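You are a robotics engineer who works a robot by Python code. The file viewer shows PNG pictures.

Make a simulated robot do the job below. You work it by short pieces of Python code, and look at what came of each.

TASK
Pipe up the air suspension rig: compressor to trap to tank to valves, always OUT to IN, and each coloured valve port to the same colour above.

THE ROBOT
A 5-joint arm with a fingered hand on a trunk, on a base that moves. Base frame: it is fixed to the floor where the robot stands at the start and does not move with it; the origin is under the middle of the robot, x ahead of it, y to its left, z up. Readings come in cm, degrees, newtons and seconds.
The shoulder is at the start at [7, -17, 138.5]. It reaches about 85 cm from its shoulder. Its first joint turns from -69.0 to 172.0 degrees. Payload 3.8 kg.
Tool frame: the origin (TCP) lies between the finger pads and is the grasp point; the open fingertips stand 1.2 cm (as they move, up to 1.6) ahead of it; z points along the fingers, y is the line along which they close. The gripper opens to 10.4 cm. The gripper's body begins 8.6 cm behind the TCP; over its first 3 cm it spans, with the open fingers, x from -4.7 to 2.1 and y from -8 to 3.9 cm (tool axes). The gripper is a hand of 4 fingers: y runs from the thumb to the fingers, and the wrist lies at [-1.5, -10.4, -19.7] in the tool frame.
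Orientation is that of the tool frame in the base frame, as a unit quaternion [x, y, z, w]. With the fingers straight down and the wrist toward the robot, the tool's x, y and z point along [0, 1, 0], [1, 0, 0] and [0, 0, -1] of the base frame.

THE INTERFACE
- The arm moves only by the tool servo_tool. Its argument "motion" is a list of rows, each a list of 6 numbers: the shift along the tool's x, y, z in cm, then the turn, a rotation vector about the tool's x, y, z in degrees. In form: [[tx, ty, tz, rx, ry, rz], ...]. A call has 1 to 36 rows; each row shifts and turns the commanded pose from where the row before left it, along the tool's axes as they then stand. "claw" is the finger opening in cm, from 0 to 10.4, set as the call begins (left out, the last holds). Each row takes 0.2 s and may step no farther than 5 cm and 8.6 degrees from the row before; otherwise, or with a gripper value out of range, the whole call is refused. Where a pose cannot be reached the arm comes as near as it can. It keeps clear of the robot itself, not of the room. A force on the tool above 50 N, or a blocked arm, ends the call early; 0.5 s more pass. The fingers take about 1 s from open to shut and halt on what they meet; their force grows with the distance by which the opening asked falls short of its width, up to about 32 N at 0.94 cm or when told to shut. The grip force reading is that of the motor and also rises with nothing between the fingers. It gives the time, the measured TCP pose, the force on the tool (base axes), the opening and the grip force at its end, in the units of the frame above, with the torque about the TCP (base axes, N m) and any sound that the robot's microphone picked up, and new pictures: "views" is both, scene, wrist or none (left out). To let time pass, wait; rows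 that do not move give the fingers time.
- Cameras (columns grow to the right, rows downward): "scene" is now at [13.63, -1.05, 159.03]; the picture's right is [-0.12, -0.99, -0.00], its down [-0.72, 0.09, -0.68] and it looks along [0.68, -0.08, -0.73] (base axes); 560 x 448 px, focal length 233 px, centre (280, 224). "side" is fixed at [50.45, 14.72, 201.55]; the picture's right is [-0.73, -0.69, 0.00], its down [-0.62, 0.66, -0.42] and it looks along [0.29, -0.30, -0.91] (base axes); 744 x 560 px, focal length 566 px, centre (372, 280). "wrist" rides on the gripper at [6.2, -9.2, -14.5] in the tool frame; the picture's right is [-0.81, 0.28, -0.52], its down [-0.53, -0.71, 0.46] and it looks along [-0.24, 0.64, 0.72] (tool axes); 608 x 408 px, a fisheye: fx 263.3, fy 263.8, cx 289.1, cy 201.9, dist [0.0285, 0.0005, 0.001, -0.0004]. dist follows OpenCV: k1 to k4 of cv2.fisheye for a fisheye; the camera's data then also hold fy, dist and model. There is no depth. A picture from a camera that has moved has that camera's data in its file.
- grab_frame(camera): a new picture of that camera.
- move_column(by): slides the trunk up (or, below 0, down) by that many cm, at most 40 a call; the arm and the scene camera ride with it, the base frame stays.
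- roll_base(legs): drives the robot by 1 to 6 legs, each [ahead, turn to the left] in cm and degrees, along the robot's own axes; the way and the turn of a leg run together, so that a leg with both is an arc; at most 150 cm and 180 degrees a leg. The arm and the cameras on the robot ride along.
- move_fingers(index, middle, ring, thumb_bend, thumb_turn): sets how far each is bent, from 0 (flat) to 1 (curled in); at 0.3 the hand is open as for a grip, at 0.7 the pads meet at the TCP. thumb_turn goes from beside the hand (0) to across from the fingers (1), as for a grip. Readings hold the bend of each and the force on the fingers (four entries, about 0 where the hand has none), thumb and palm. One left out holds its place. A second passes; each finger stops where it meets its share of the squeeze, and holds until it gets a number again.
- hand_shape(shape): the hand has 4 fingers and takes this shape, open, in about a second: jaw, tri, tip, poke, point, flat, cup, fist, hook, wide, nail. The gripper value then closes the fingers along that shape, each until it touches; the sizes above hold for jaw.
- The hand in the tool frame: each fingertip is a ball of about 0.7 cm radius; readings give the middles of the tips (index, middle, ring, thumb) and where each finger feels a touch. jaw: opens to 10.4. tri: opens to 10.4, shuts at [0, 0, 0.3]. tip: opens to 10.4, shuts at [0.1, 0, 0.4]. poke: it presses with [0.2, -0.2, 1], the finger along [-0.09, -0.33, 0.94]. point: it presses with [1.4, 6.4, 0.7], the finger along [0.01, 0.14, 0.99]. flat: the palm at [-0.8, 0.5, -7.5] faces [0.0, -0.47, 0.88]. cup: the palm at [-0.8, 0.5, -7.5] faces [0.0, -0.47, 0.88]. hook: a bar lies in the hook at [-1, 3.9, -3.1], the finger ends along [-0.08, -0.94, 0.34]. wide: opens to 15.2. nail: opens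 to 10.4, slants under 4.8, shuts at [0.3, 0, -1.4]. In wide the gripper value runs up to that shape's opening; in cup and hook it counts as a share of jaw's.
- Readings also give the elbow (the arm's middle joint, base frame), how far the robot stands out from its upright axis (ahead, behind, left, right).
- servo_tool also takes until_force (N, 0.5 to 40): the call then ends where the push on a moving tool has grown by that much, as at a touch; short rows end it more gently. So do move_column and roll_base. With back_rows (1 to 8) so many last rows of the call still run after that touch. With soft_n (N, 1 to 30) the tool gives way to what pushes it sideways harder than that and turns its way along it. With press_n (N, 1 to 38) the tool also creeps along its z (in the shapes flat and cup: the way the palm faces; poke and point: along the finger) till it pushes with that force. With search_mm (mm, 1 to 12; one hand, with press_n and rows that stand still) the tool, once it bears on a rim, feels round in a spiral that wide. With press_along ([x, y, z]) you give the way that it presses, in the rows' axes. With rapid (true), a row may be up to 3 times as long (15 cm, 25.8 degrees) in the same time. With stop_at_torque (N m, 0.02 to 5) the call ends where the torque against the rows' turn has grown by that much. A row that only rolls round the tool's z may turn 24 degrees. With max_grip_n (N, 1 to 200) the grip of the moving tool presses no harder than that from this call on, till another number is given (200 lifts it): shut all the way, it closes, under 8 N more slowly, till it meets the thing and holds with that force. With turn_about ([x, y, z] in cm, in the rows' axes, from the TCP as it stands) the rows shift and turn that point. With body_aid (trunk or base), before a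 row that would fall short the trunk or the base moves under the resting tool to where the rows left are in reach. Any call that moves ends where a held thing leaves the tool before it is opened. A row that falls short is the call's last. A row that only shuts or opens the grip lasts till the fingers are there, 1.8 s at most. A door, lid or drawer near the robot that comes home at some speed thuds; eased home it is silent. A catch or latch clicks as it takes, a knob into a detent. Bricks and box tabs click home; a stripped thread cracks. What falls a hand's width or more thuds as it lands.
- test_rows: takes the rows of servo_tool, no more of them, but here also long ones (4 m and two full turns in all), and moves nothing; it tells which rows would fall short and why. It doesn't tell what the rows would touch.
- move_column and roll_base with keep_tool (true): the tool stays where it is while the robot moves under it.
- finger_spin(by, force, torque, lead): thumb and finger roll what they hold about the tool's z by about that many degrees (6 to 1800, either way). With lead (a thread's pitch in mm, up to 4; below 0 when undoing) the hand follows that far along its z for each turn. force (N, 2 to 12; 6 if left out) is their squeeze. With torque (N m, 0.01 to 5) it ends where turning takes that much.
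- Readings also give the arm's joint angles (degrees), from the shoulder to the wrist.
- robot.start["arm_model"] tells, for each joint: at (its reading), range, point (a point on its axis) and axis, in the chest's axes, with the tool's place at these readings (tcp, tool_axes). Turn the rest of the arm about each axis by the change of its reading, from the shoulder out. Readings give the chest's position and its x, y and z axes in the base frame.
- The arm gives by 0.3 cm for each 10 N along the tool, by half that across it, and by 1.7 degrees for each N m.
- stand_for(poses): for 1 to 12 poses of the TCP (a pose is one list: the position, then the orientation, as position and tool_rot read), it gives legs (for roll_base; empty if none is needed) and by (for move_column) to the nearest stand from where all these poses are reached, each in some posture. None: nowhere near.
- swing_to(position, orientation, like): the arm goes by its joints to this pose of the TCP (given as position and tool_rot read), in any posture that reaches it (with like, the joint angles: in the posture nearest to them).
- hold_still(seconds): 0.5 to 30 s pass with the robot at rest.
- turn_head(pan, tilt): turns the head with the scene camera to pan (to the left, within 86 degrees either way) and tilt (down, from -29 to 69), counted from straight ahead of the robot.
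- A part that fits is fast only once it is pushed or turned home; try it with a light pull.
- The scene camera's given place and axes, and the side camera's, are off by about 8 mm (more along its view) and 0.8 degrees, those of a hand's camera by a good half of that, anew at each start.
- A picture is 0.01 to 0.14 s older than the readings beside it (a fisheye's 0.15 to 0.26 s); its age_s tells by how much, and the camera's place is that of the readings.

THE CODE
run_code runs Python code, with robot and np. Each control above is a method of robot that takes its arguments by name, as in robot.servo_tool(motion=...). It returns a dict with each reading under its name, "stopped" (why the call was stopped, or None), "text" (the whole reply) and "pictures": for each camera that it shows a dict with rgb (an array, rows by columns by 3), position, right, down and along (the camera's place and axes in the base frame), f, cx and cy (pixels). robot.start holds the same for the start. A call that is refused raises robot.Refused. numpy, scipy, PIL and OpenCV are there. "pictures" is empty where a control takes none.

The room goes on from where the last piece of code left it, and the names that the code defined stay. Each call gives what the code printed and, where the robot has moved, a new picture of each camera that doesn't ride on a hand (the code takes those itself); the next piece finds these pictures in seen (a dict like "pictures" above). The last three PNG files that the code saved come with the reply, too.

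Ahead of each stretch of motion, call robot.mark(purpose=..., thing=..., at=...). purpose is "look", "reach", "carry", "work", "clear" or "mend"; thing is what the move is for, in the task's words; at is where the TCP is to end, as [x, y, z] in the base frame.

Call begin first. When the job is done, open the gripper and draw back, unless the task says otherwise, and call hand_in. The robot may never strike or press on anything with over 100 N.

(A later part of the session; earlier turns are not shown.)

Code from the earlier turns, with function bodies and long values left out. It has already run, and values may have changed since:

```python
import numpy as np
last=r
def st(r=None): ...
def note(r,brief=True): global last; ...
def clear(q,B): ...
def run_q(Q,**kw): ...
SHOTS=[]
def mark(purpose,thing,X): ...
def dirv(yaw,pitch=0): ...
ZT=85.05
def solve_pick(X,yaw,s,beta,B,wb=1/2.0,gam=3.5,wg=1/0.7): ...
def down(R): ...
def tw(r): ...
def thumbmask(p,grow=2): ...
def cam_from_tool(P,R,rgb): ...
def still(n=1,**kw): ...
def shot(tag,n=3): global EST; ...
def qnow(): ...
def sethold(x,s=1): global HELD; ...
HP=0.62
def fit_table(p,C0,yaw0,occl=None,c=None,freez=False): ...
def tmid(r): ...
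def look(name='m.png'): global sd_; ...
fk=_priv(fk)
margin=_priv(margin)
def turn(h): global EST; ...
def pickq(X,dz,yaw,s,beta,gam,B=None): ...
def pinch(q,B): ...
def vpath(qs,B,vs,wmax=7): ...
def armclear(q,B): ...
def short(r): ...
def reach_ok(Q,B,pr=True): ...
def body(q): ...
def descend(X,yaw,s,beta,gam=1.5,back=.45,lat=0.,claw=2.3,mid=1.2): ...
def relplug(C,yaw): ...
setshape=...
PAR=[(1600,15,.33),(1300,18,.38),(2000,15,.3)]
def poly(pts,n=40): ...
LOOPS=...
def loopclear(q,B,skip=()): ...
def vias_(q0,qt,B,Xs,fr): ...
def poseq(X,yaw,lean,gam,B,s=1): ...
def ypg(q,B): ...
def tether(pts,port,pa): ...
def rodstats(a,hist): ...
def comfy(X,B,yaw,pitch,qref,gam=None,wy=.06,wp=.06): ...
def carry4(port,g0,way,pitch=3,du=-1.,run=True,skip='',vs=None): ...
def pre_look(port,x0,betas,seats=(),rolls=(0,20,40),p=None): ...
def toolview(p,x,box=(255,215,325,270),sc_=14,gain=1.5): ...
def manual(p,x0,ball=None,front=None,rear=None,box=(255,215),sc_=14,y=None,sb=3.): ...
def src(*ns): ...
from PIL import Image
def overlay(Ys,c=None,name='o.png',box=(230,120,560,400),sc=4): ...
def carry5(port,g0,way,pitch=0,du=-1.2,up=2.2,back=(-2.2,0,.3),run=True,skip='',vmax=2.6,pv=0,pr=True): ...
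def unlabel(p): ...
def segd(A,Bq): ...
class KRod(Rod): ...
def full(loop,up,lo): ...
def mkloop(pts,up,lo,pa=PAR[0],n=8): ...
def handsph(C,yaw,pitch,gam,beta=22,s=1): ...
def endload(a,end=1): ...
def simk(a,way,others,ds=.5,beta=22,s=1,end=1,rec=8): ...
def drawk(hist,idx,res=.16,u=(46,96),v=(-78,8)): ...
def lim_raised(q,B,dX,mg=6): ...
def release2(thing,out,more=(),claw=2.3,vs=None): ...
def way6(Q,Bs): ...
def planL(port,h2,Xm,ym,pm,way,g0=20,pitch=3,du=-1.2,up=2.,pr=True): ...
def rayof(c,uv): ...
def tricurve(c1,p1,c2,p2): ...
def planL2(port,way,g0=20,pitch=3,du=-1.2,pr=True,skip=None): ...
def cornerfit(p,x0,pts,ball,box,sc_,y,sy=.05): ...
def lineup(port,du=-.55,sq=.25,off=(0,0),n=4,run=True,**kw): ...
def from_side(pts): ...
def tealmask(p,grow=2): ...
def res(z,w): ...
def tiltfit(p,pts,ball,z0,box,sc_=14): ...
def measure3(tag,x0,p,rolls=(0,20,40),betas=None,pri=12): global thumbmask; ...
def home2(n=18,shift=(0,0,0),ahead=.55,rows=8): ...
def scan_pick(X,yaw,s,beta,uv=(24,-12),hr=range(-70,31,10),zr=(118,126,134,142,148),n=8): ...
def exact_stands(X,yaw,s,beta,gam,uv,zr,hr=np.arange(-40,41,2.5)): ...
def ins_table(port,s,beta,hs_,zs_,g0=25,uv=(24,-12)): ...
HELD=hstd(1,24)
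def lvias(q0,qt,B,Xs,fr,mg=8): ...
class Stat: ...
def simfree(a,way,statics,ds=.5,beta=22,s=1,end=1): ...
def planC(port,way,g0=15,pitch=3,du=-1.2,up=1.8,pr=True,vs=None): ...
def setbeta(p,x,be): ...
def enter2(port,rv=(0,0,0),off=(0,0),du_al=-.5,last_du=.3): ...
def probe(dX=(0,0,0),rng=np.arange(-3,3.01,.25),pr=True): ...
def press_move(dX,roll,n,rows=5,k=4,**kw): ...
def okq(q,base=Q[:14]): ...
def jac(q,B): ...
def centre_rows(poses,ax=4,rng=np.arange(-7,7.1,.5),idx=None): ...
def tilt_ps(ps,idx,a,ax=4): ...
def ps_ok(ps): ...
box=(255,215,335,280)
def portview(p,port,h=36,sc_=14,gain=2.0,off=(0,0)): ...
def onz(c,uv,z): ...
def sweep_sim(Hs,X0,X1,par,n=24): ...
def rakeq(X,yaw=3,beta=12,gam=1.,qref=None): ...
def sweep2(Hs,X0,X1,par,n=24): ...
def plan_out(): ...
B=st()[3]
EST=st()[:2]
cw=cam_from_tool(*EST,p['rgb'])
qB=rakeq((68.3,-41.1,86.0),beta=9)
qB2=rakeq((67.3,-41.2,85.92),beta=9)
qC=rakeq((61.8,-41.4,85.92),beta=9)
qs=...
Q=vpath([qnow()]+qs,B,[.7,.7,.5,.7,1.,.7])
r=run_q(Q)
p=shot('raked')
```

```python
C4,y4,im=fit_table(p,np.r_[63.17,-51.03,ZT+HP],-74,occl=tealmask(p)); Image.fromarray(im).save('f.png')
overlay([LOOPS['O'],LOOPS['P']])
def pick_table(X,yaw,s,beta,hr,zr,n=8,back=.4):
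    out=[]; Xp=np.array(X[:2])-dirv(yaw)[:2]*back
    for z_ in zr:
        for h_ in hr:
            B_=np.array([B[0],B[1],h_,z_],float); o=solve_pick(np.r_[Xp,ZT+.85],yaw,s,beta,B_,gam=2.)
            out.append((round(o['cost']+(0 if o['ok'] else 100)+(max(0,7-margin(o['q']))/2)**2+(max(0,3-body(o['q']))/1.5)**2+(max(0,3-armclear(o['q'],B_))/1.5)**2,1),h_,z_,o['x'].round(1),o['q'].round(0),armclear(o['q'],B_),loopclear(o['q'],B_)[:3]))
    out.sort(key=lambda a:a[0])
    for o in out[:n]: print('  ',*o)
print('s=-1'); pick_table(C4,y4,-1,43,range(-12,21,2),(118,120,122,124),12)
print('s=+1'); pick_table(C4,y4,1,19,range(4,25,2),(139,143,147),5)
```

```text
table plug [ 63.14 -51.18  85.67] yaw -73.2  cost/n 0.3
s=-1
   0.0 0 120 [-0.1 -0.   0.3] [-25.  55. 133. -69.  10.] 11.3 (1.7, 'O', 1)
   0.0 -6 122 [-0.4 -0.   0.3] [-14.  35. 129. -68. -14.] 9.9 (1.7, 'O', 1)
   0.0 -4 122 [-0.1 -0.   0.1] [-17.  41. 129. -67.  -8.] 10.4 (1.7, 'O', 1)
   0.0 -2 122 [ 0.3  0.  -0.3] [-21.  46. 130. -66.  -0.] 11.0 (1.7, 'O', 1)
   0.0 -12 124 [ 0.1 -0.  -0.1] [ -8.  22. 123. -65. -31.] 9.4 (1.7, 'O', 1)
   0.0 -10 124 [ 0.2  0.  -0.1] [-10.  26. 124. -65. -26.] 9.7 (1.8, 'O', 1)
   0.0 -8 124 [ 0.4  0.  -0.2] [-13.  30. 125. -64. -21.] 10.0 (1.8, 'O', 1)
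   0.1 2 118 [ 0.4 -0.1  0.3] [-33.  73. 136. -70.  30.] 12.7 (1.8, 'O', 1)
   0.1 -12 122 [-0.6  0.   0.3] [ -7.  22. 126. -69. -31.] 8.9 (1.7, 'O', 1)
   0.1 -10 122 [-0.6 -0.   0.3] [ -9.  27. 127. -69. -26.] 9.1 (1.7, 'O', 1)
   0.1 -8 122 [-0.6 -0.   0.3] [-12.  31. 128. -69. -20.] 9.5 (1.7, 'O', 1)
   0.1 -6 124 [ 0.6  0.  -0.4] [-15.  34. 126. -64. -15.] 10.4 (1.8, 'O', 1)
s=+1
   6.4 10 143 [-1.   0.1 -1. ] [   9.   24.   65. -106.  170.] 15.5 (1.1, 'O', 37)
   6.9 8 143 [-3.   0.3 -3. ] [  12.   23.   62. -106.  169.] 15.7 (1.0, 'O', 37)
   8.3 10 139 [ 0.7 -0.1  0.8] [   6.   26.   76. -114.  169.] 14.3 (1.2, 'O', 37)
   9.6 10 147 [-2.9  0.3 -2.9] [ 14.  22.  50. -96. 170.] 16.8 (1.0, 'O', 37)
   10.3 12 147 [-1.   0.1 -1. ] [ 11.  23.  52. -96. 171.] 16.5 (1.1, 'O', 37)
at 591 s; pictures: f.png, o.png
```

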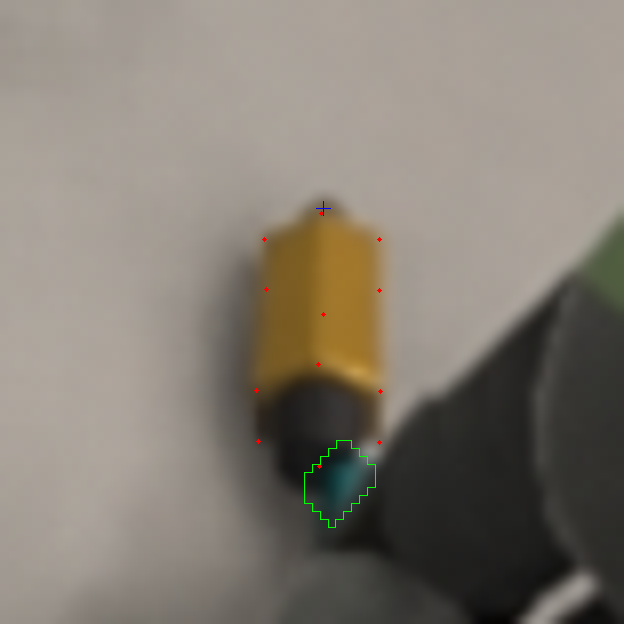

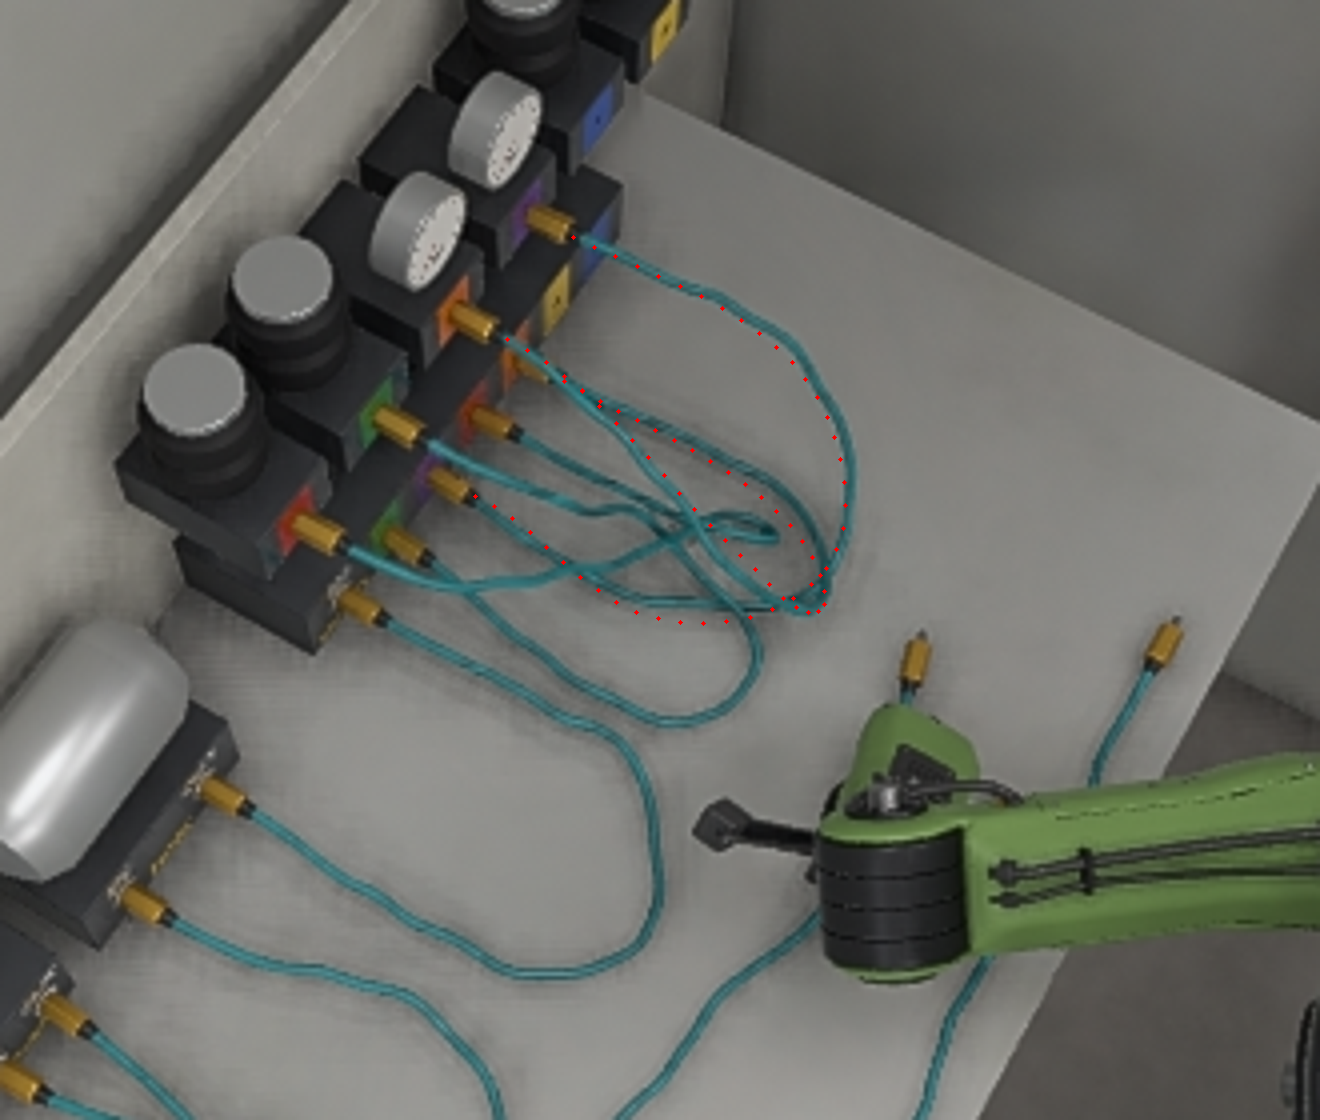

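```python
for be in (48,52):
    print(be); pick_table(C4,y4,-1,be,range(-12,21,2),(116,118,120,122),6)
for be in (40,44,48): print(be); ins_table('uY',-1,be,(-6,-2,2),(118,121),70,uv=B[:2])
print([(s_['tag'],s_['B'].round(0).tolist()) for s_ in SHOTS if 'u' in s_['tag'][:1]][:30])
```

```text
48
   0.0 -12 116 [ 0.4 -0.  -0.2] [ -3.  24. 134. -78. -33.] 6.9 (1.9, 'O', 1)
   0.0 -10 116 [ 0.1  0.  -0. ] [ -5.  29. 135. -78. -28.] 7.2 (1.9, 'O', 1)
   0.0 -8 116 [-0.1 -0.   0.1] [ -8.  34. 136. -78. -22.] 7.5 (1.9, 'O', 1)
   0.0 -6 116 [-0.2 -0.   0.2] [-11.  39. 137. -78. -15.] 8.0 (1.9, 'O', 1)
   0.1 -4 116 [-0.2 -0.   0.2] [-14.  45. 137. -77.  -8.] 8.5 (1.9, 'O', 1)
   0.2 -10 118 [ 1.1  0.  -0.6] [ -8.  29. 133. -74. -28.] 7.8 (2.0, 'O', 1)
52
   1.6 -12 116 [ 3.1 -0.  -1.4] [ -5.  25. 134. -74. -35.] 6.8 (2.2, 'O', 1)
   1.6 -10 116 [ 3.   0.  -1.5] [ -7.  30. 135. -74. -29.] 7.2 (2.2, 'O', 1)
   1.6 -8 116 [ 2.8  0.  -1.7] [-10.  35. 136. -74. -23.] 7.6 (2.2, 'O', 1)
   1.8 -6 116 [ 2.7  0.1 -2. ] [-13.  41. 137. -74. -16.] 8.1 (2.2, 'O', 1)
   2.3 -4 116 [ 2.5  0.1 -2.5] [-16.  47. 138. -74.  -8.] 8.8 (2.1, 'O', 1)
   2.7 -12 118 [ 4.1  0.  -1.8] [ -7.  25. 132. -70. -35.] 7.5 (2.3, 'O', 1)
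40
   uY 118 -6 gam 77.3 [  60.   26.   51.  -71. -150.] body 44 [(7, 11, -0.4), (8, 11, 0.12)] (4.55, 'uP') 13.2 (4.5, 'P', 12)
   uY 118 -2 gam 81.6 [  54.   31.   57.  -71. -148.] body 49 [(7, 11, -0.4), (8, 11, 0.12)] (4.02, 'uP') 11.4 (3.8, 'P', 14)
   uY 118 2 gam 86.2 [  48.   37.   62.  -71. -146.] body 53 [(7, 11, -0.4), (8, 11, 0.12)] (3.3, 'uP') 10.0 (3.1, 'P', 14)
   uY 121 -6 gam 77.3 [  58.   25.   49.  -67. -149.] body 43 [(7, 11, -0.4), (8, 11, 0.12)] (4.54, 'uP') 13.7 (4.5, 'P', 12)
   uY 121 -2 gam 81.4 [  52.   31.   55.  -68. -147.] body 48 [(7, 11, -0.4), (8, 11, 0.12)] (4.05, 'uP') 13.3 (3.9, 'P', 14)
   uY 121 2 gam 85.8 [  46.   36.   60.  -67. -144.] body 52 [(7, 11, -0.4), (8, 11, 0.12)] (3.37, 'uP') 12.1 (3.2, 'P', 14)
44
   uY 118 -6 gam 82.8 [  56.   26.   56.  -68. -154.] body 44 [(7, 11, -0.12), (8, 11, 0.39)] (4.26, 'uP') 11.3 (3.9, 'P', 14)
   uY 118 -2 gam 87.0 [  50.   32.   61.  -68. -152.] body 49 [(7, 11, -0.12), (8, 11, 0.39)] (3.66, 'uP') 9.8 (3.3, 'P', 14)
   uY 118 2 gam 91.4 [  45.   37.   66.  -67. -149.] body 53 [(7, 11, -0.06), (8, 11, 0.39)] (3.09, 'uP') 8.8 (2.6, 'P', 14)
   uY 121 -6 gam 82.5 [  54.   26.   54.  -64. -152.] body 44 [(7, 11, -0.12), (8, 11, 0.39)] (4.29, 'uP') 13.2 (3.9, 'P', 14)
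   uY 121 -2 gam 86.5 [  48.   31.   59.  -64. -150.] body 48 [(7, 11, -0.12), (8, 11, 0.39)] (3.73, 'uP') 11.9 (3.3, 'P', 14)
   uY 121 2 gam 90.6 [  43.   37.   63.  -64. -147.] body 52 [(7, 11, -0.08), (8, 11, 0.39)] (3.19, 'uP') 11.0 (2.7, 'P', 14)
48
   uY 118 -6 gam 88.3 [  52.   27.   60.  -65. -158.] body 44 [(7, 11, 0.17)] (4.04, 'uP') 9.7 (3.4, 'P', 14)
   uY 118 -2 gam 92.4 [  47.   33.   64.  -65. -155.] body 49 [(7, 11, 0.22)] (3.57, 'uP') 8.6 (2.9, 'P', 14)
   uY 118 2 None
   uY 121 -6 gam 87.9 [  50.   27.   58.  -61. -157.] body 44 [(7, 11, 0.16)] (4.09, 'uP') 11.8 (3.5, 'P', 14)
   uY 121 -2 gam 91.6 [  45.   32.   62.  -61. -154.] body 48 [(7, 11, 0.21)] (3.65, 'uP') 10.7 (3.0, 'P', 14)
   uY 121 2 None
[('uP pre', [24.0, -12.0, -16.0, 136.0]), ('uR pre', [24.0, -12.0, 3.0, 123.0]), ('uR in', [24.0, -12.0, 3.0, 123.0]), ('uR in', [24.0, -12.0, 3.0, 123.0]), ('uR in', [24.0, -12.0, 3.0, 123.0]), ('uR in', [24.0, -12.0, 3.0, 123.0]), ('uR in', [24.0, -12.0, 3.0, 123.0]), ('uO mid', [24.0, -12.0, 19.0, 131.0]), ('uO front', [24.0, -12.0, 19.0, 131.0]), ('uO in', [24.0, -12.0, 19.0, 131.0]), ('uO in2', [24.0, -12.0, 19.0, 131.0]), ('uO in3', [24.0, -12.0, 19.0, 131.0]), ('uO in4', [24.0, -12.0, 19.0, 131.0]), ('uO in5', [24.0, -12.0, 19.0, 131.0]), ('uO home', [24.0, -12.0, 19.0, 131.0]), ('uO pulled', [24.0, -12.0, 19.0, 131.0])]
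at 591 s; pictures: none, as the robot has not moved
```

```python
B=st()[3]; B2=np.r_[B[:2],-5.5,119.]; q0=qnow(); R4=np.array([63.15,-51.13]); y4=-73.2
for dz in (0,3.2): qt=pickq(R4-dirv(y4)[:2]*.5,dz,y4,-1,46,2.,B2)
print(pinch(qt,B))
qa=lim_raised(q0,B,np.array([.5,0,2.5]),6)
qm=qa*.5+qt*.5; print(pinch(qm,B))
Q=vpath([q0,qa,lim_raised(qm,B,np.array([0,0,max(0,96-pinch(qm,B)[2])]),6),qt],B,[.8,1.8,3,1.5])
for q in Q: print(pinch(q,B).round(1),q.round(0),clear(q,B),loopclear(q,B)[:3],round(body(q)))
for h_ in np.linspace(B[2],B2[2],6): Bq=np.r_[B[:2],h_,B[3]]; print(round(h_),pinch(qt,Bq).round(1),clear(qt,Bq),loopclear(qt,Bq)[:3])
for z_ in np.linspace(B[3],B2[3],4): Bq=np.r_[B2[:3],z_]; print(round(z_),pinch(qt,Bq).round(1),clear(qt,Bq),loopclear(qt,Bq)[:3],armclear(qt,Bq))
print(len(Q),reach_ok(Q,B))
```

```text
pickq [ 63.  -50.7] 0 True [ 0.3  0.  -0.2] [-14.  39. 133. -72. -13.]
   pickq [ 63.  -50.7] 3.2 True [-1.8 -0.   1.2] [-10.  39. 137. -80. -13.]
[ 75.38 -31.2  100.77]
[ 68.54 -34.81  92.59]
[ 61.9 -41.4  87. ] [ -26.   39.  127. -108.  123.] (1.37, 2, 0) (6.1, 'O', 1) 39
[ 62.1 -41.4  88.2] [ -27.   40.  129. -109.  123.] (2.62, 2, 0) (5.8, 'O', 1) 41
[ 62.7 -40.5  89.5] [ -26.   41.  131. -109.  122.] (3.87, 2, 0) (5.7, 'O', 1) 41
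[ 63.5 -39.3  90.5] [ -25.   41.  133. -108.  115.] (4.95, 2, 0) (5.4, 'G', 25) 42
[ 64.3 -38.3  91.4] [ -24.   41.  135. -108.  108.] (5.84, 2, 0) (5.1, 'G', 1) 42
[ 65.  -37.5  92.2] [ -23.   41.  135. -107.  101.] (6.63, 2, 0) (5.3, 'G', 1) 43
[ 65.6 -36.9  92.9] [ -21.   42.  136. -107.   94.] (7.37, 2, 0) (5.8, 'G', 1) 45
[ 66.2 -36.3  93.5] [ -20.   42.  137. -106.   87.] (8.07, 2, 0) (6.5, 'G', 1) 46
[ 66.8 -35.8  94.2] [ -19.   42.  137. -105.   80.] (8.69, 9, 0) (7.2, 'G', 1) 47
[ 67.3 -35.4  94.7] [ -18.   42.  138. -104.   72.] (9.25, 9, 0) (7.4, 'R', 1) 48
[ 67.8 -35.1  95.3] [ -17.   42.  138. -104.   65.] (9.76, 9, 0) (7.1, 'R', 1) 50
[ 68.3 -34.9  95.8] [ -16.   42.  138. -103.   58.] (10.23, 9, 0) (6.9, 'R', 1) 51
[ 68.8 -34.7  96.2] [ -15.   42.  138. -102.   51.] (10.63, 9, 0) (6.9, 'R', 1) 51
[ 69.3 -34.5  96.6] [ -15.   42.  138. -100.   44.] (11.03, 9, 0) (6.9, 'R', 1) 52
[ 69.9 -34.3  97. ] [-14.  41. 138. -98.  37.] (11.46, 9, 0) (7.1, 'R', 1) 51
[ 70.5 -34.   97.4] [-13.  41. 138. -96.  30.] (11.91, 9, 0) (7.3, 'R', 1) 51
[ 71.2 -33.6  97.9] [-13.  41. 138. -94.  23.] (12.38, 9, 0) (7.6, 'R', 24) 51
[ 72.  -33.2  98.4] [-12.  41. 138. -92.  16.] (12.88, 9, 0) (7.6, 'R', 7) 51
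[ 72.7 -32.8  98.9] [-12.  41. 138. -89.  10.] (13.36, 2, 0) (7.8, 'R', 7) 51
[ 73.4 -32.4  99.4] [-11.  40. 138. -87.   3.] (13.8, 2, 0) (8.0, 'R', 2) 50
[ 74.1 -32.   99.9] [-11.  40. 137. -85.  -3.] (13.77, 19, 0) (8.2, 'R', 2) 50
[ 74.8 -31.6 100.3] [-11.  40. 137. -82.  -8.] (13.64, 19, 0) (8.5, 'R', 2) 50
[ 75.4 -31.2 100.8] [-10.  39. 137. -80. -13.] (13.52, 19, 0) (8.6, 'R', 19) 49
19 [ 75.4 -31.2 100.8] (13.52, 19, 0) (8.6, 'R', 19)
14 [ 73.6 -35.5 100.8] (14.72, 1, 11) (6.6, 'R', 2)
9 [ 71.4 -39.6 100.8] (14.98, 2, 0) (6.1, 'R', 2)
4 [ 68.9 -43.5 100.8] (14.98, 2, 0) (7.0, 'G', 2)
-1 [ 66.1 -47.2 100.8] (14.98, 2, 0) (6.7, 'O', 2)
-6 [ 63.  -50.7 100.8] (14.98, 2, 0) (8.4, 'O', 1)
131 [ 63.  -50.7 100.8] (14.98, 2, 0) (8.4, 'O', 1) 21.1
127 [ 63.  -50.7  96.9] (11.09, 2, 0) (5.4, 'O', 1) 17.6
123 [ 63.  -50.7  93. ] (7.2, 2, 0) (2.7, 'O', 1) 14.2
119 [ 63.  -50.7  89.1] (3.31, 2, 0) (0.9, 'O', 1) 11.0
23 True
at 591 s; pictures: scene, side
```

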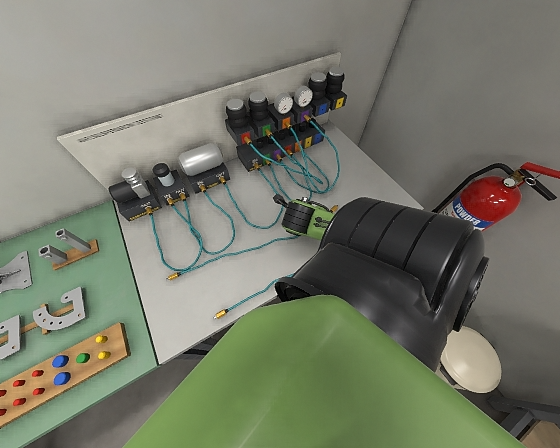

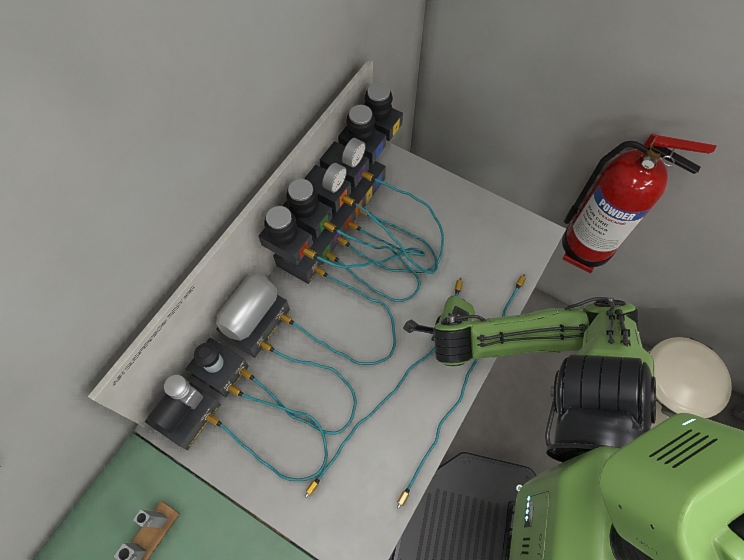

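```python
mark('reach','right plug of the hose for the yellow ports',np.array([63,-51,85]))
r=run_q(Q); assert not r['stopped'] and not short(r)
r=turn(-5.5); assert not r['stopped']
r=note(robot.move_column(by=float(119-st()[3][3]))); EST=st()[:2]; assert not r['stopped']
HELD['s']=-1; p=shot('R4 pre')
C4,y4,im=fit_table(p,np.r_[R4,ZT+HP],-73.2,occl=thumbmask(p)|tealmask(p)); relplug(C4,y4)
Image.fromarray(p['rgb']).resize((1216,816)).save('w.png'); Image.fromarray(im).save('f.png')
```

```text
t=595.8 stop=None P=[ 76.2  -32.16  99.99] q=[-10.5  39.7 137.  -79.8 -13.2] B=[ 23.98 -12.12  18.76 130.67] F=[ 0.4 -0.3  0.6] w=2.36 gf=0.2 {"joints allow a turn about the tool's z of": [0.0, 0.0]}
   err [0.06 0.02 0.09] [-0.13  0.13 -0.13]
base -24.3 (13.46, 19, 0)
t=597.6 stop=None P=[ 63.49 -51.46  99.85] q=[-10.5  39.8 137.  -79.9 -12.9] B=[ 23.98 -12.12  -5.03 130.67] F=[ 0.2 -0.6  0.2] w=2.36 gf=0.1 
t=599.5 stop=None P=[ 63.54 -51.45  88.39] q=[-10.7  39.7 136.9 -79.7 -12.9] B=[ 24.   -11.93  -4.99 119.33] F=[ 0.9 -0.3  0.8] w=2.36 gf=0.0 
table plug [ 63.08 -51.39  85.67] yaw -80.1  cost/n 0.22
   pinch behind centre 1.09 lat 0.35 hand yaw 105.4 ball z [np.float64(89.09), np.float64(89.18)]
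at 599 s; pictures: scene, side, w.png, f.png
```

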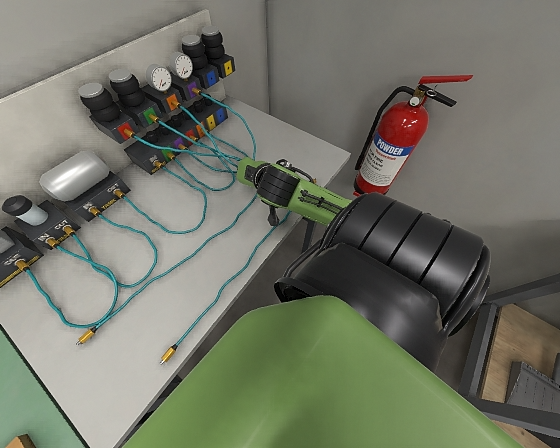

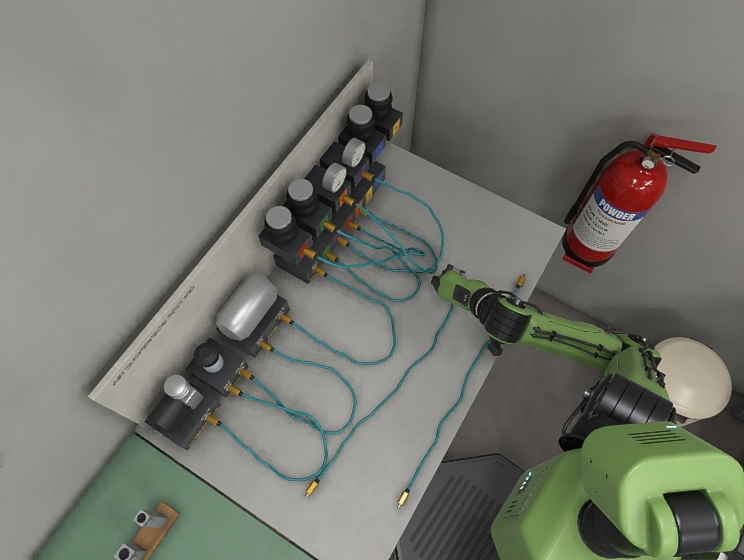

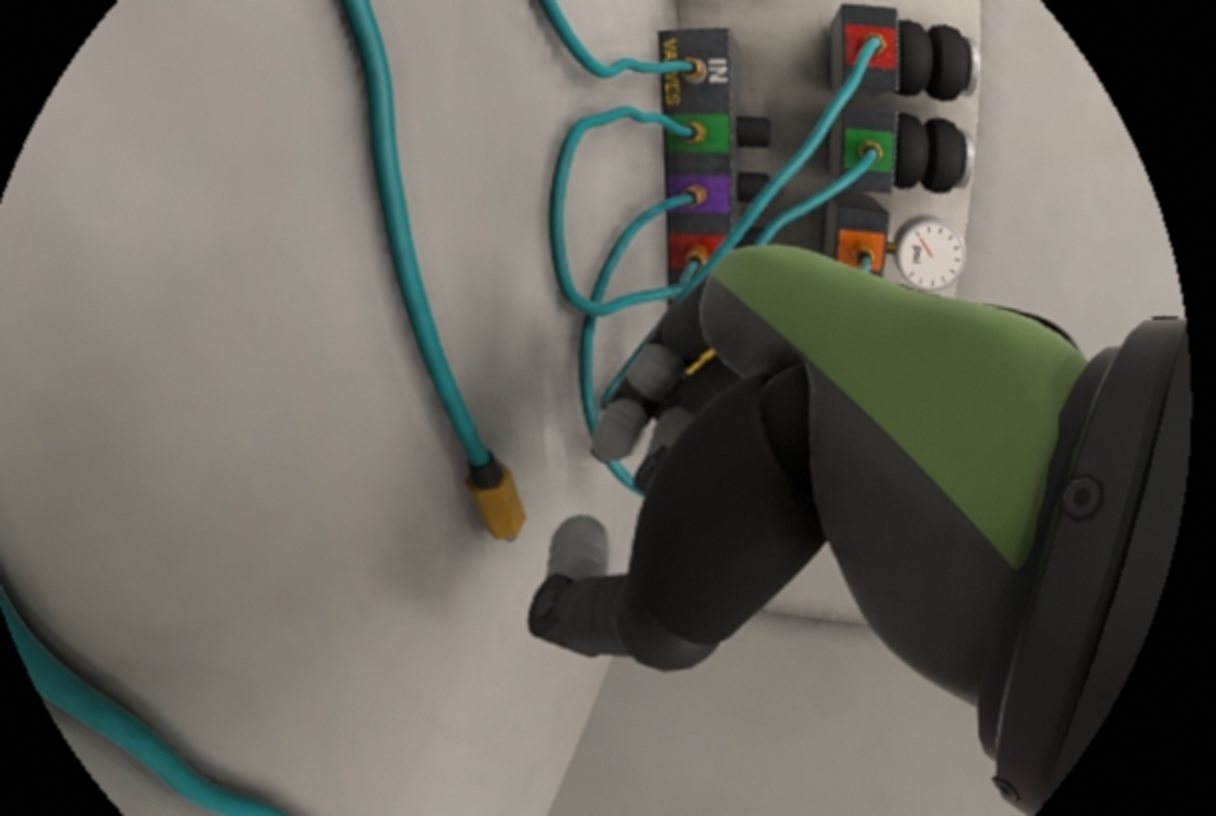

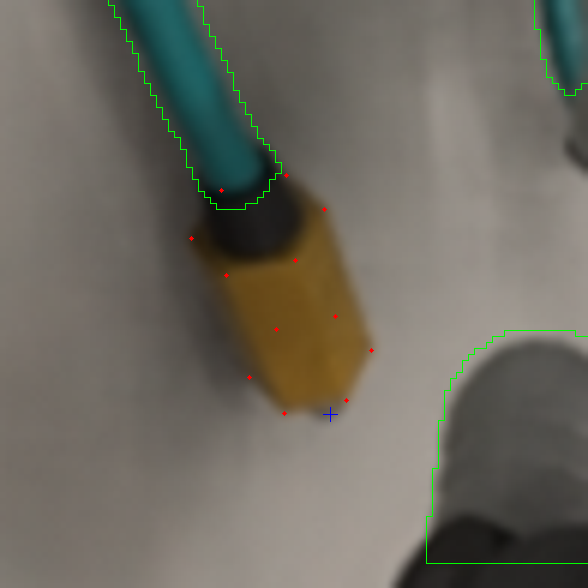

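```python
r=descend((63.1,-51.27),-78.5,-1,46,gam=1.8,back=.45)
p=shot('R4 landed')
C4,y4,im=fit_table(p,np.r_[63.1,-51.27,ZT+HP],-79,occl=thumbmask(p)|tealmask(p)); relplug(C4,y4)
Image.fromarray(p['rgb']).crop((180,140,420,340)).resize((960,800),Image.BICUBIC).save('w.png'); Image.fromarray(im).save('f.png')
```

```text
pickq [ 63.  -50.8] 1.2 True [ 1.8  0.1 -1.4] [-12.  40. 134. -77.  -9.]
   pickq [ 63.  -50.8] 0.15 True [ 2.5  0.1 -1.9] [-13.  40. 133. -75.  -9.]
rows 5 minclear (0.28, 2, 0) at 4 margin 8.2
 tcp [[63.4, -51.7, 87.5], [63.3, -51.9, 86.7], [63.2, -52.0, 86.0], [63.3, -52.0, 85.5], [63.3, -52.0, 85.1]] [ 63.27 -51.99  85.11]
t=600.9 stop=None P=[ 63.2 -52.1  85. ] q=[-13.2  39.4 132.5 -74.6 -10. ] B=[ 24.02 -11.96  -4.99 119.33] F=[-0.6 -1.3  1. ] w=2.36 gf=0.0 {'touch': [[0.6, 1.57, -0.71], None, None, None], "joints allow a turn about the tool's z of": [0.0, 0.0]}
   err [-0.07 -0.11 -0.11] [-0.18  0.2   0.21]
t=601.6 stop=None P=[ 63.19 -52.1   84.97] q=[-13.4  39.5 132.5 -74.3  -9.8] B=[ 24.   -11.94  -4.99 119.33] F=[ 0.6 -0.6  3.7] w=2.37 gf=0.0 {'mean force': [0.02, -0.41, 1.7], 'touch': [[0.57, 1.46, -0.83], None, None, None], "joints allow a turn about the tool's z of": [0.0, 0.0]}
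   touch w [array([ 64.37, -50.78,  85.12]), None, None, None] balls [array([ 64.79, -50.57,  85.75]), array([ 61.02, -51.3 ,  85.84])] ff [3.4, 0.1, 0.1, 0.0, 0.1, 0.1]
   torque [ 0.05 -0.01 -0.03]
table plug [ 62.92 -51.16  85.67] yaw -79.4  cost/n 0.26
   pinch behind centre 0.29 lat 0.1 hand yaw 104.2 ball z [np.float64(85.78), np.float64(85.88)]
at 602 s; pictures: scene, side, w.png, f.png
```

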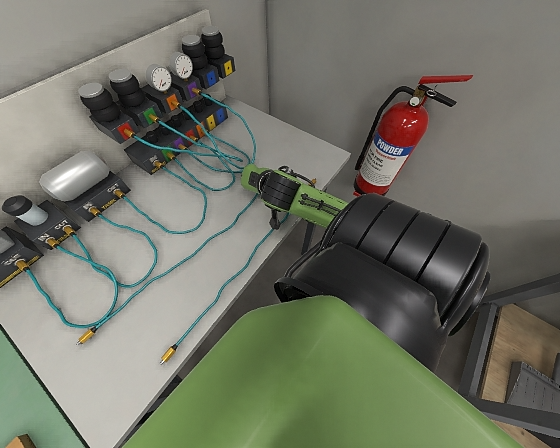

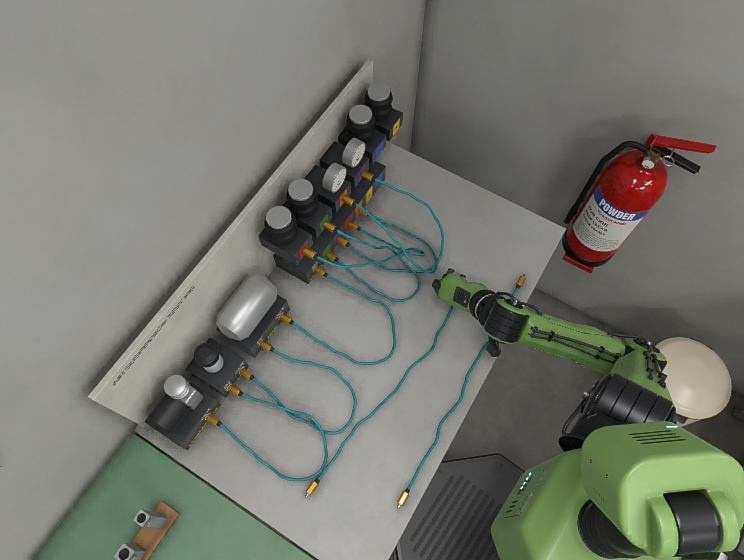

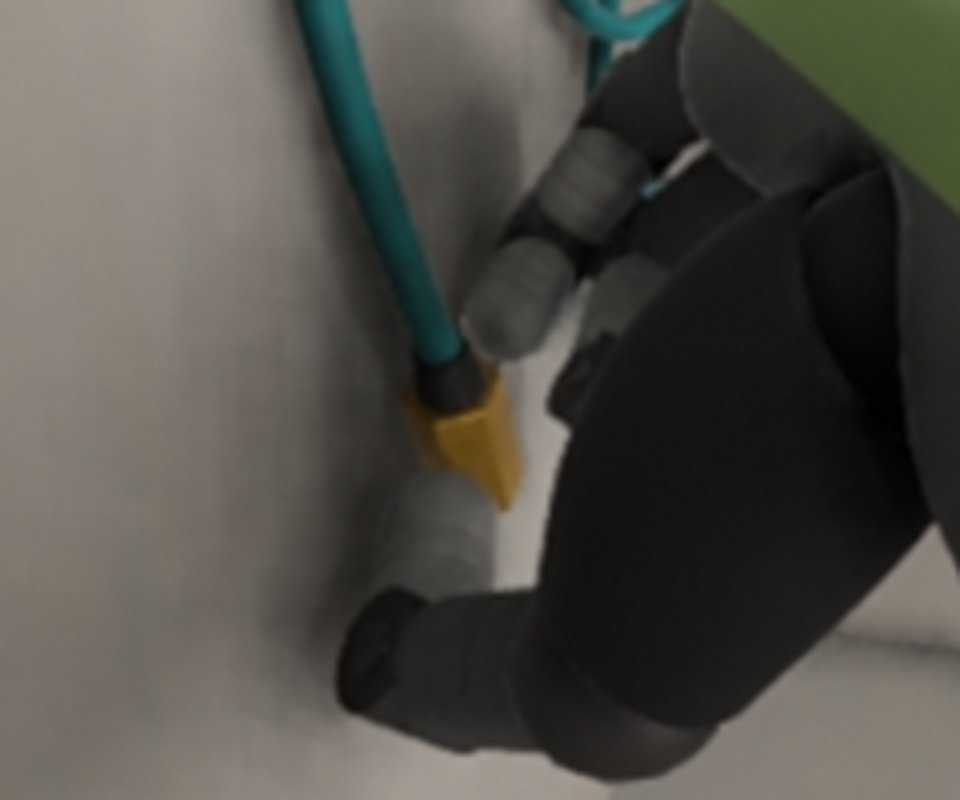

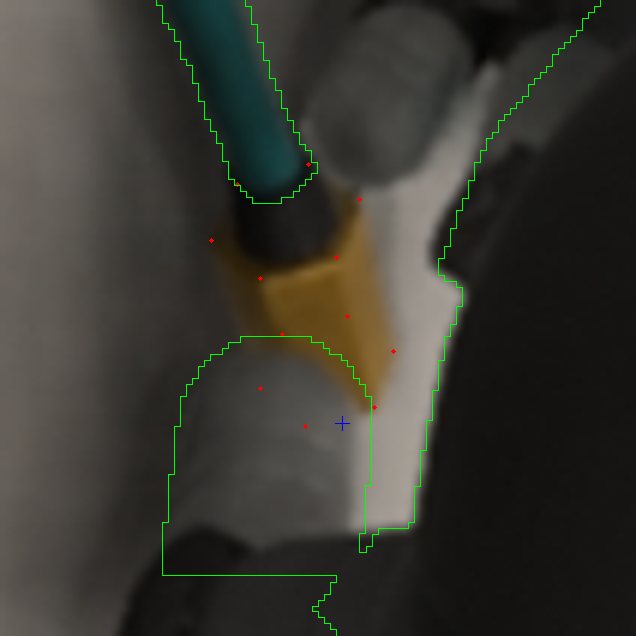

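```python
r=still(7,claw=0,max_grip_n=200,press_n=3,press_along=down(EST[1])); tw(r)
p=shot('R4 shut'); P,R=EST; Ct=R.T@(np.array([62.92,-51.16,ZT+.7])-P); dt=R.T@dirv(-77); print(Ct,dt,np.degrees(np.arcsin(dt[2])),tmid(last))
x0=np.r_[Ct,np.degrees(np.arcsin(dt[2])),0,30]
Image.fromarray(toolview(p,x0,box,14,gain=1.8)).save('t.png')
```

```text
t=604.1 stop=None P=[ 63.28 -51.96  85.06] q=[-13.3  39.3 132.7 -74.6  -9.9] B=[ 23.99 -11.92  -4.99 119.33] F=[-0.4  0.6  1.1] w=0.68 gf=31.7 {'mean force': [0.1, 0.31, 3.35], 'touch': [[0.01, 0.61, -1.01], None, None, [0.11, -0.89, -0.92]], "joints allow a turn about the tool's z of": [0.0, 0.0]}
   touch w [array([ 63.72, -51.12,  85.76]), None, None, array([ 62.26, -51.48,  85.67])] balls [array([ 63.95, -50.51,  85.84]), array([ 61.71, -51.08,  86.03])] ff [26.4, 0.0, 0.1, 0.0, 27.7, 0.0]
[ 0.13 -0.19 -1.09] [-0.72 -0.02  0.7 ] 44.24671060833331 [ 0.06 -0.14 -0.97]
at 604 s; pictures: scene, side, t.png
```

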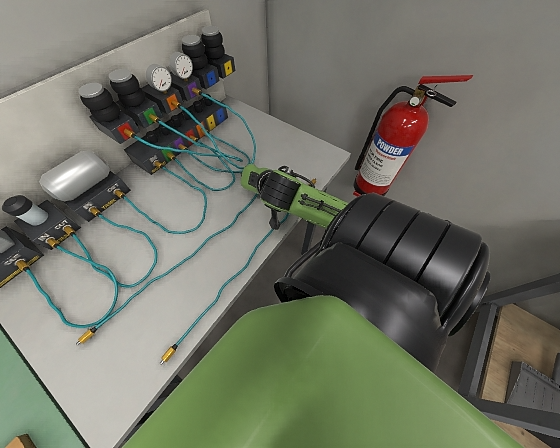

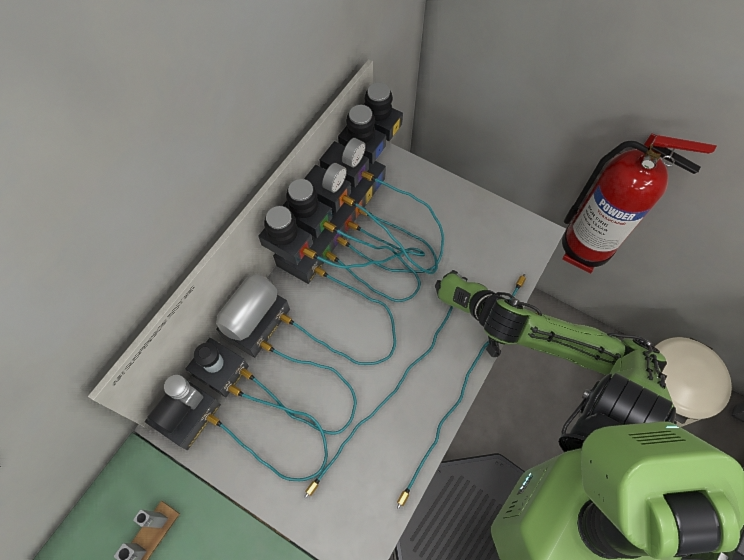

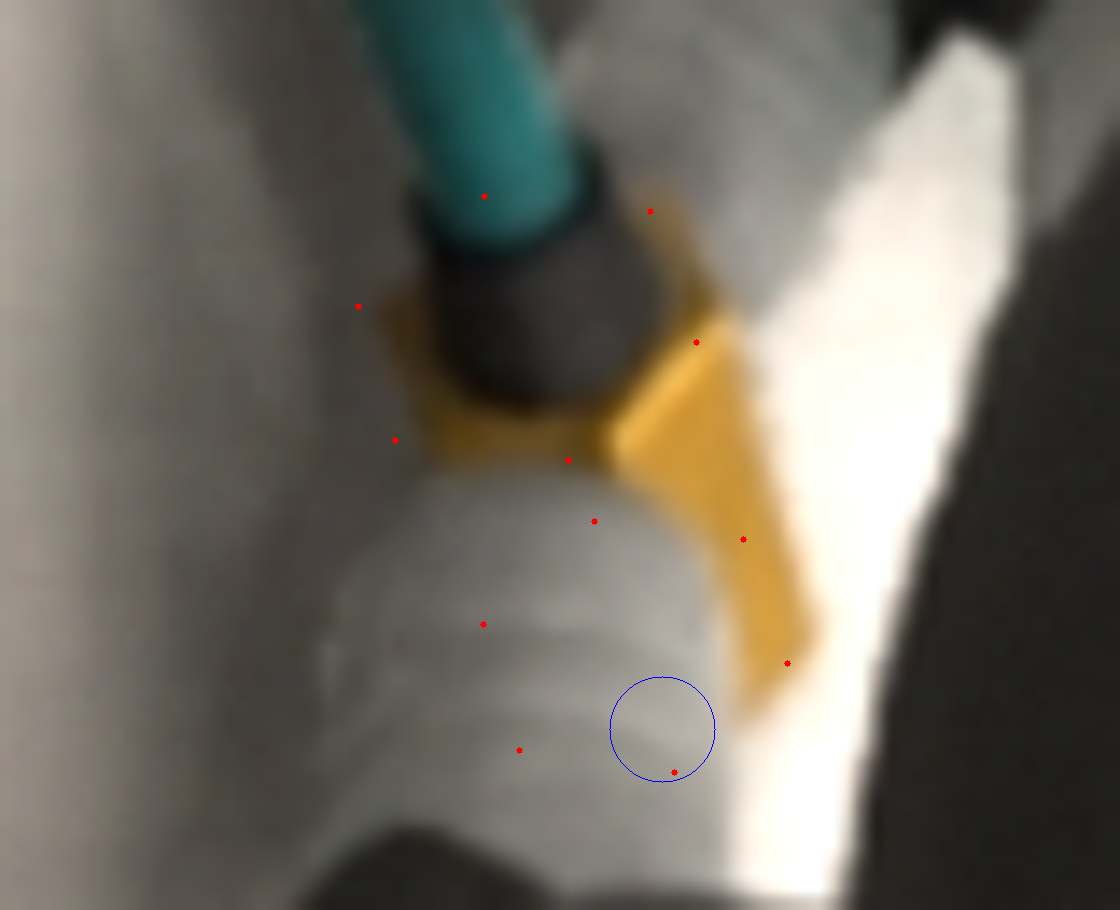

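```python
pts=[(378,310),(440,462),(612,452),(735,312),(665,178),(822,635),(385,300)]
pts=[(378,308),(440,464),(612,452),(735,312),(668,178),(822,635)]
x=cornerfit(p,x0,pts,None,box,14,-.14,.05); sethold(x,-1)
Image.fromarray(toolview(p,x,box,14,gain=1.8)).save('t.png'); print(EST[0]+EST[1]@HELD['C'],EST[1]@HELD['d'],last['fingertips'])
wayY=[((66.5,-58.5,90),-62,6,.2),((73,-66,95.5),-38,8,.45),((80.5,-70.3,99),-14,6,.72),((85.5,-71.4,100),-3,2,.9)]
Q2,W6=planC('uY',wayY,g0=83,pitch=0,du=-1.2,up=1.5)
H4=poly([(67.07,1.73,85.6),(66.3,-6,85.4),(66,-12,85.4),(64,-19,85.4),(63,-27,85.4),(61,-35,85.4),(61,-42,85.4),(62.2,-47.5,85.4),(62.9,-51.2,85.7)],60)
a0=KRod((0,0),(0,53),*PAR[1]); a0.GJ=0; setshape(a0,H4); a0.step(10)
a1,hist=simfree(a0,W6,[LOOPS[k][::2] for k in 'PO'],beta=44,s=-1); print(a1.end(0))
Image.fromarray(drawk(hist,np.linspace(0,len(hist)-1,6).astype(int))).save('s.png')
```

```text
cornerfit [ 0.1  -0.17 -1.29 44.14  2.15 25.98] cost 5.1 sd [0.04 0.05 0.08 1.04 1.14 2.12]
[ 62.91 -51.04  85.91] [ 0.28 -0.96  0.  ] [[0.32, 0.98, -1.45], [-0.81, -0.24, -5.93], [-2.42, -0.37, -6.47], [0.24, -1.34, -1.53]]
   gam 87.1 lean 44.1 [  47.   29.   64.  -66. -151.] home [  53.   28.   55.  -63. -152.] [(2, 11, 0.63), (4, 11, 0.46), (5, 11, 0.8), (7, 11, -0.67), (8, 11, -0.07)] (3.96, 'uP', [-1.5, -3.5, -12.0])
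[ 63. -51.  87. -74.   0.  -2.] [-13.  40. 133. -75. -10.] (0.83, 2, 0) (1.3, 'O', 1) (17.99, 'lP')
[ 63. -52.  88. -76.   2.  -5.] [ -9.  40. 133. -82. -12.] (2.07, 2, 0) (0.1, 'O', 1) (17.76, 'lR')
[ 63. -55.  88. -76.   5. -15.] [ -2.  37. 129. -91. -25.] (1.89, 2, 0) (0.3, 'O', 1) (17.18, 'lR')
[ 64. -57.  89. -72.   7. -27.] [  5.  35. 123. -98. -41.] (1.58, 1, 0) (0.2, 'P', 1) (16.63, 'lO')
[ 66. -58.  90. -64.   6. -39.] [  12.   33.  117. -102.  -58.] (1.61, 1, 0) (-0.3, 'P', 28) (15.34, 'lO')
[ 69. -61.  92. -54.   7. -48.] [  18.   34.  110. -101.  -73.] (3.11, 1, 0) (-0.5, 'P', 57) (13.58, 'uP')
[ 71. -65.  94. -44.   8. -56.] [ 22.  35. 105. -97. -87.] (4.88, 1, 0) (-0.4, 'P', 6) (11.28, 'uP')
[ 74. -67.  96. -33.   8. -64.] [  27.   35.   98.  -92. -103.] (5.19, 19, 0) (0.7, 'P', 6) (9.3, 'uP')
[ 78. -69.  98. -22.   7. -71.] [  30.   35.   92.  -85. -116.] (5.42, 19, 0) (1.1, 'P', 12) (7.72, 'uP')
[ 81. -71.  99. -14.   6. -78.] [  34.   35.   86.  -78. -128.] (5.94, 19, 0) (2.2, 'P', 12) (6.8, 'uP')
[ 84. -71. 100.  -7.   4. -83.] [  37.   33.   80.  -73. -139.] (6.32, 7, 11) (3.0, 'P', 12) (5.99, 'uP')
[ 86. -72. 100.  -3.   2. -86.] [  41.   32.   74.  -69. -146.] (4.25, 7, 11) (3.2, 'P', 14) (5.32, 'uP')
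[ 88. -72. 100.  -1.   1. -86.] [  45.   30.   68.  -67. -149.] (2.64, 7, 11) (3.2, 'P', 14) (4.84, 'uP')
[ 89. -71. 100.  -0.  -0. -86.] [  47.   29.   64.  -66. -151.] (1.53, 7, 11) (3.2, 'P', 14) (4.35, 'uP')
[ 89. -71. 100.  -0.  -0. -86.] [  47.   29.   64.  -66. -151.] (1.53, 7, 11) (3.2, 'P', 14) (4.35, 'uP')
   rows 27 margin 9.5 (0.83, 2, 0)
(array([ 65.5, -31.9,  85.4]), 104)
at 604 s; pictures: t.png, s.png
```

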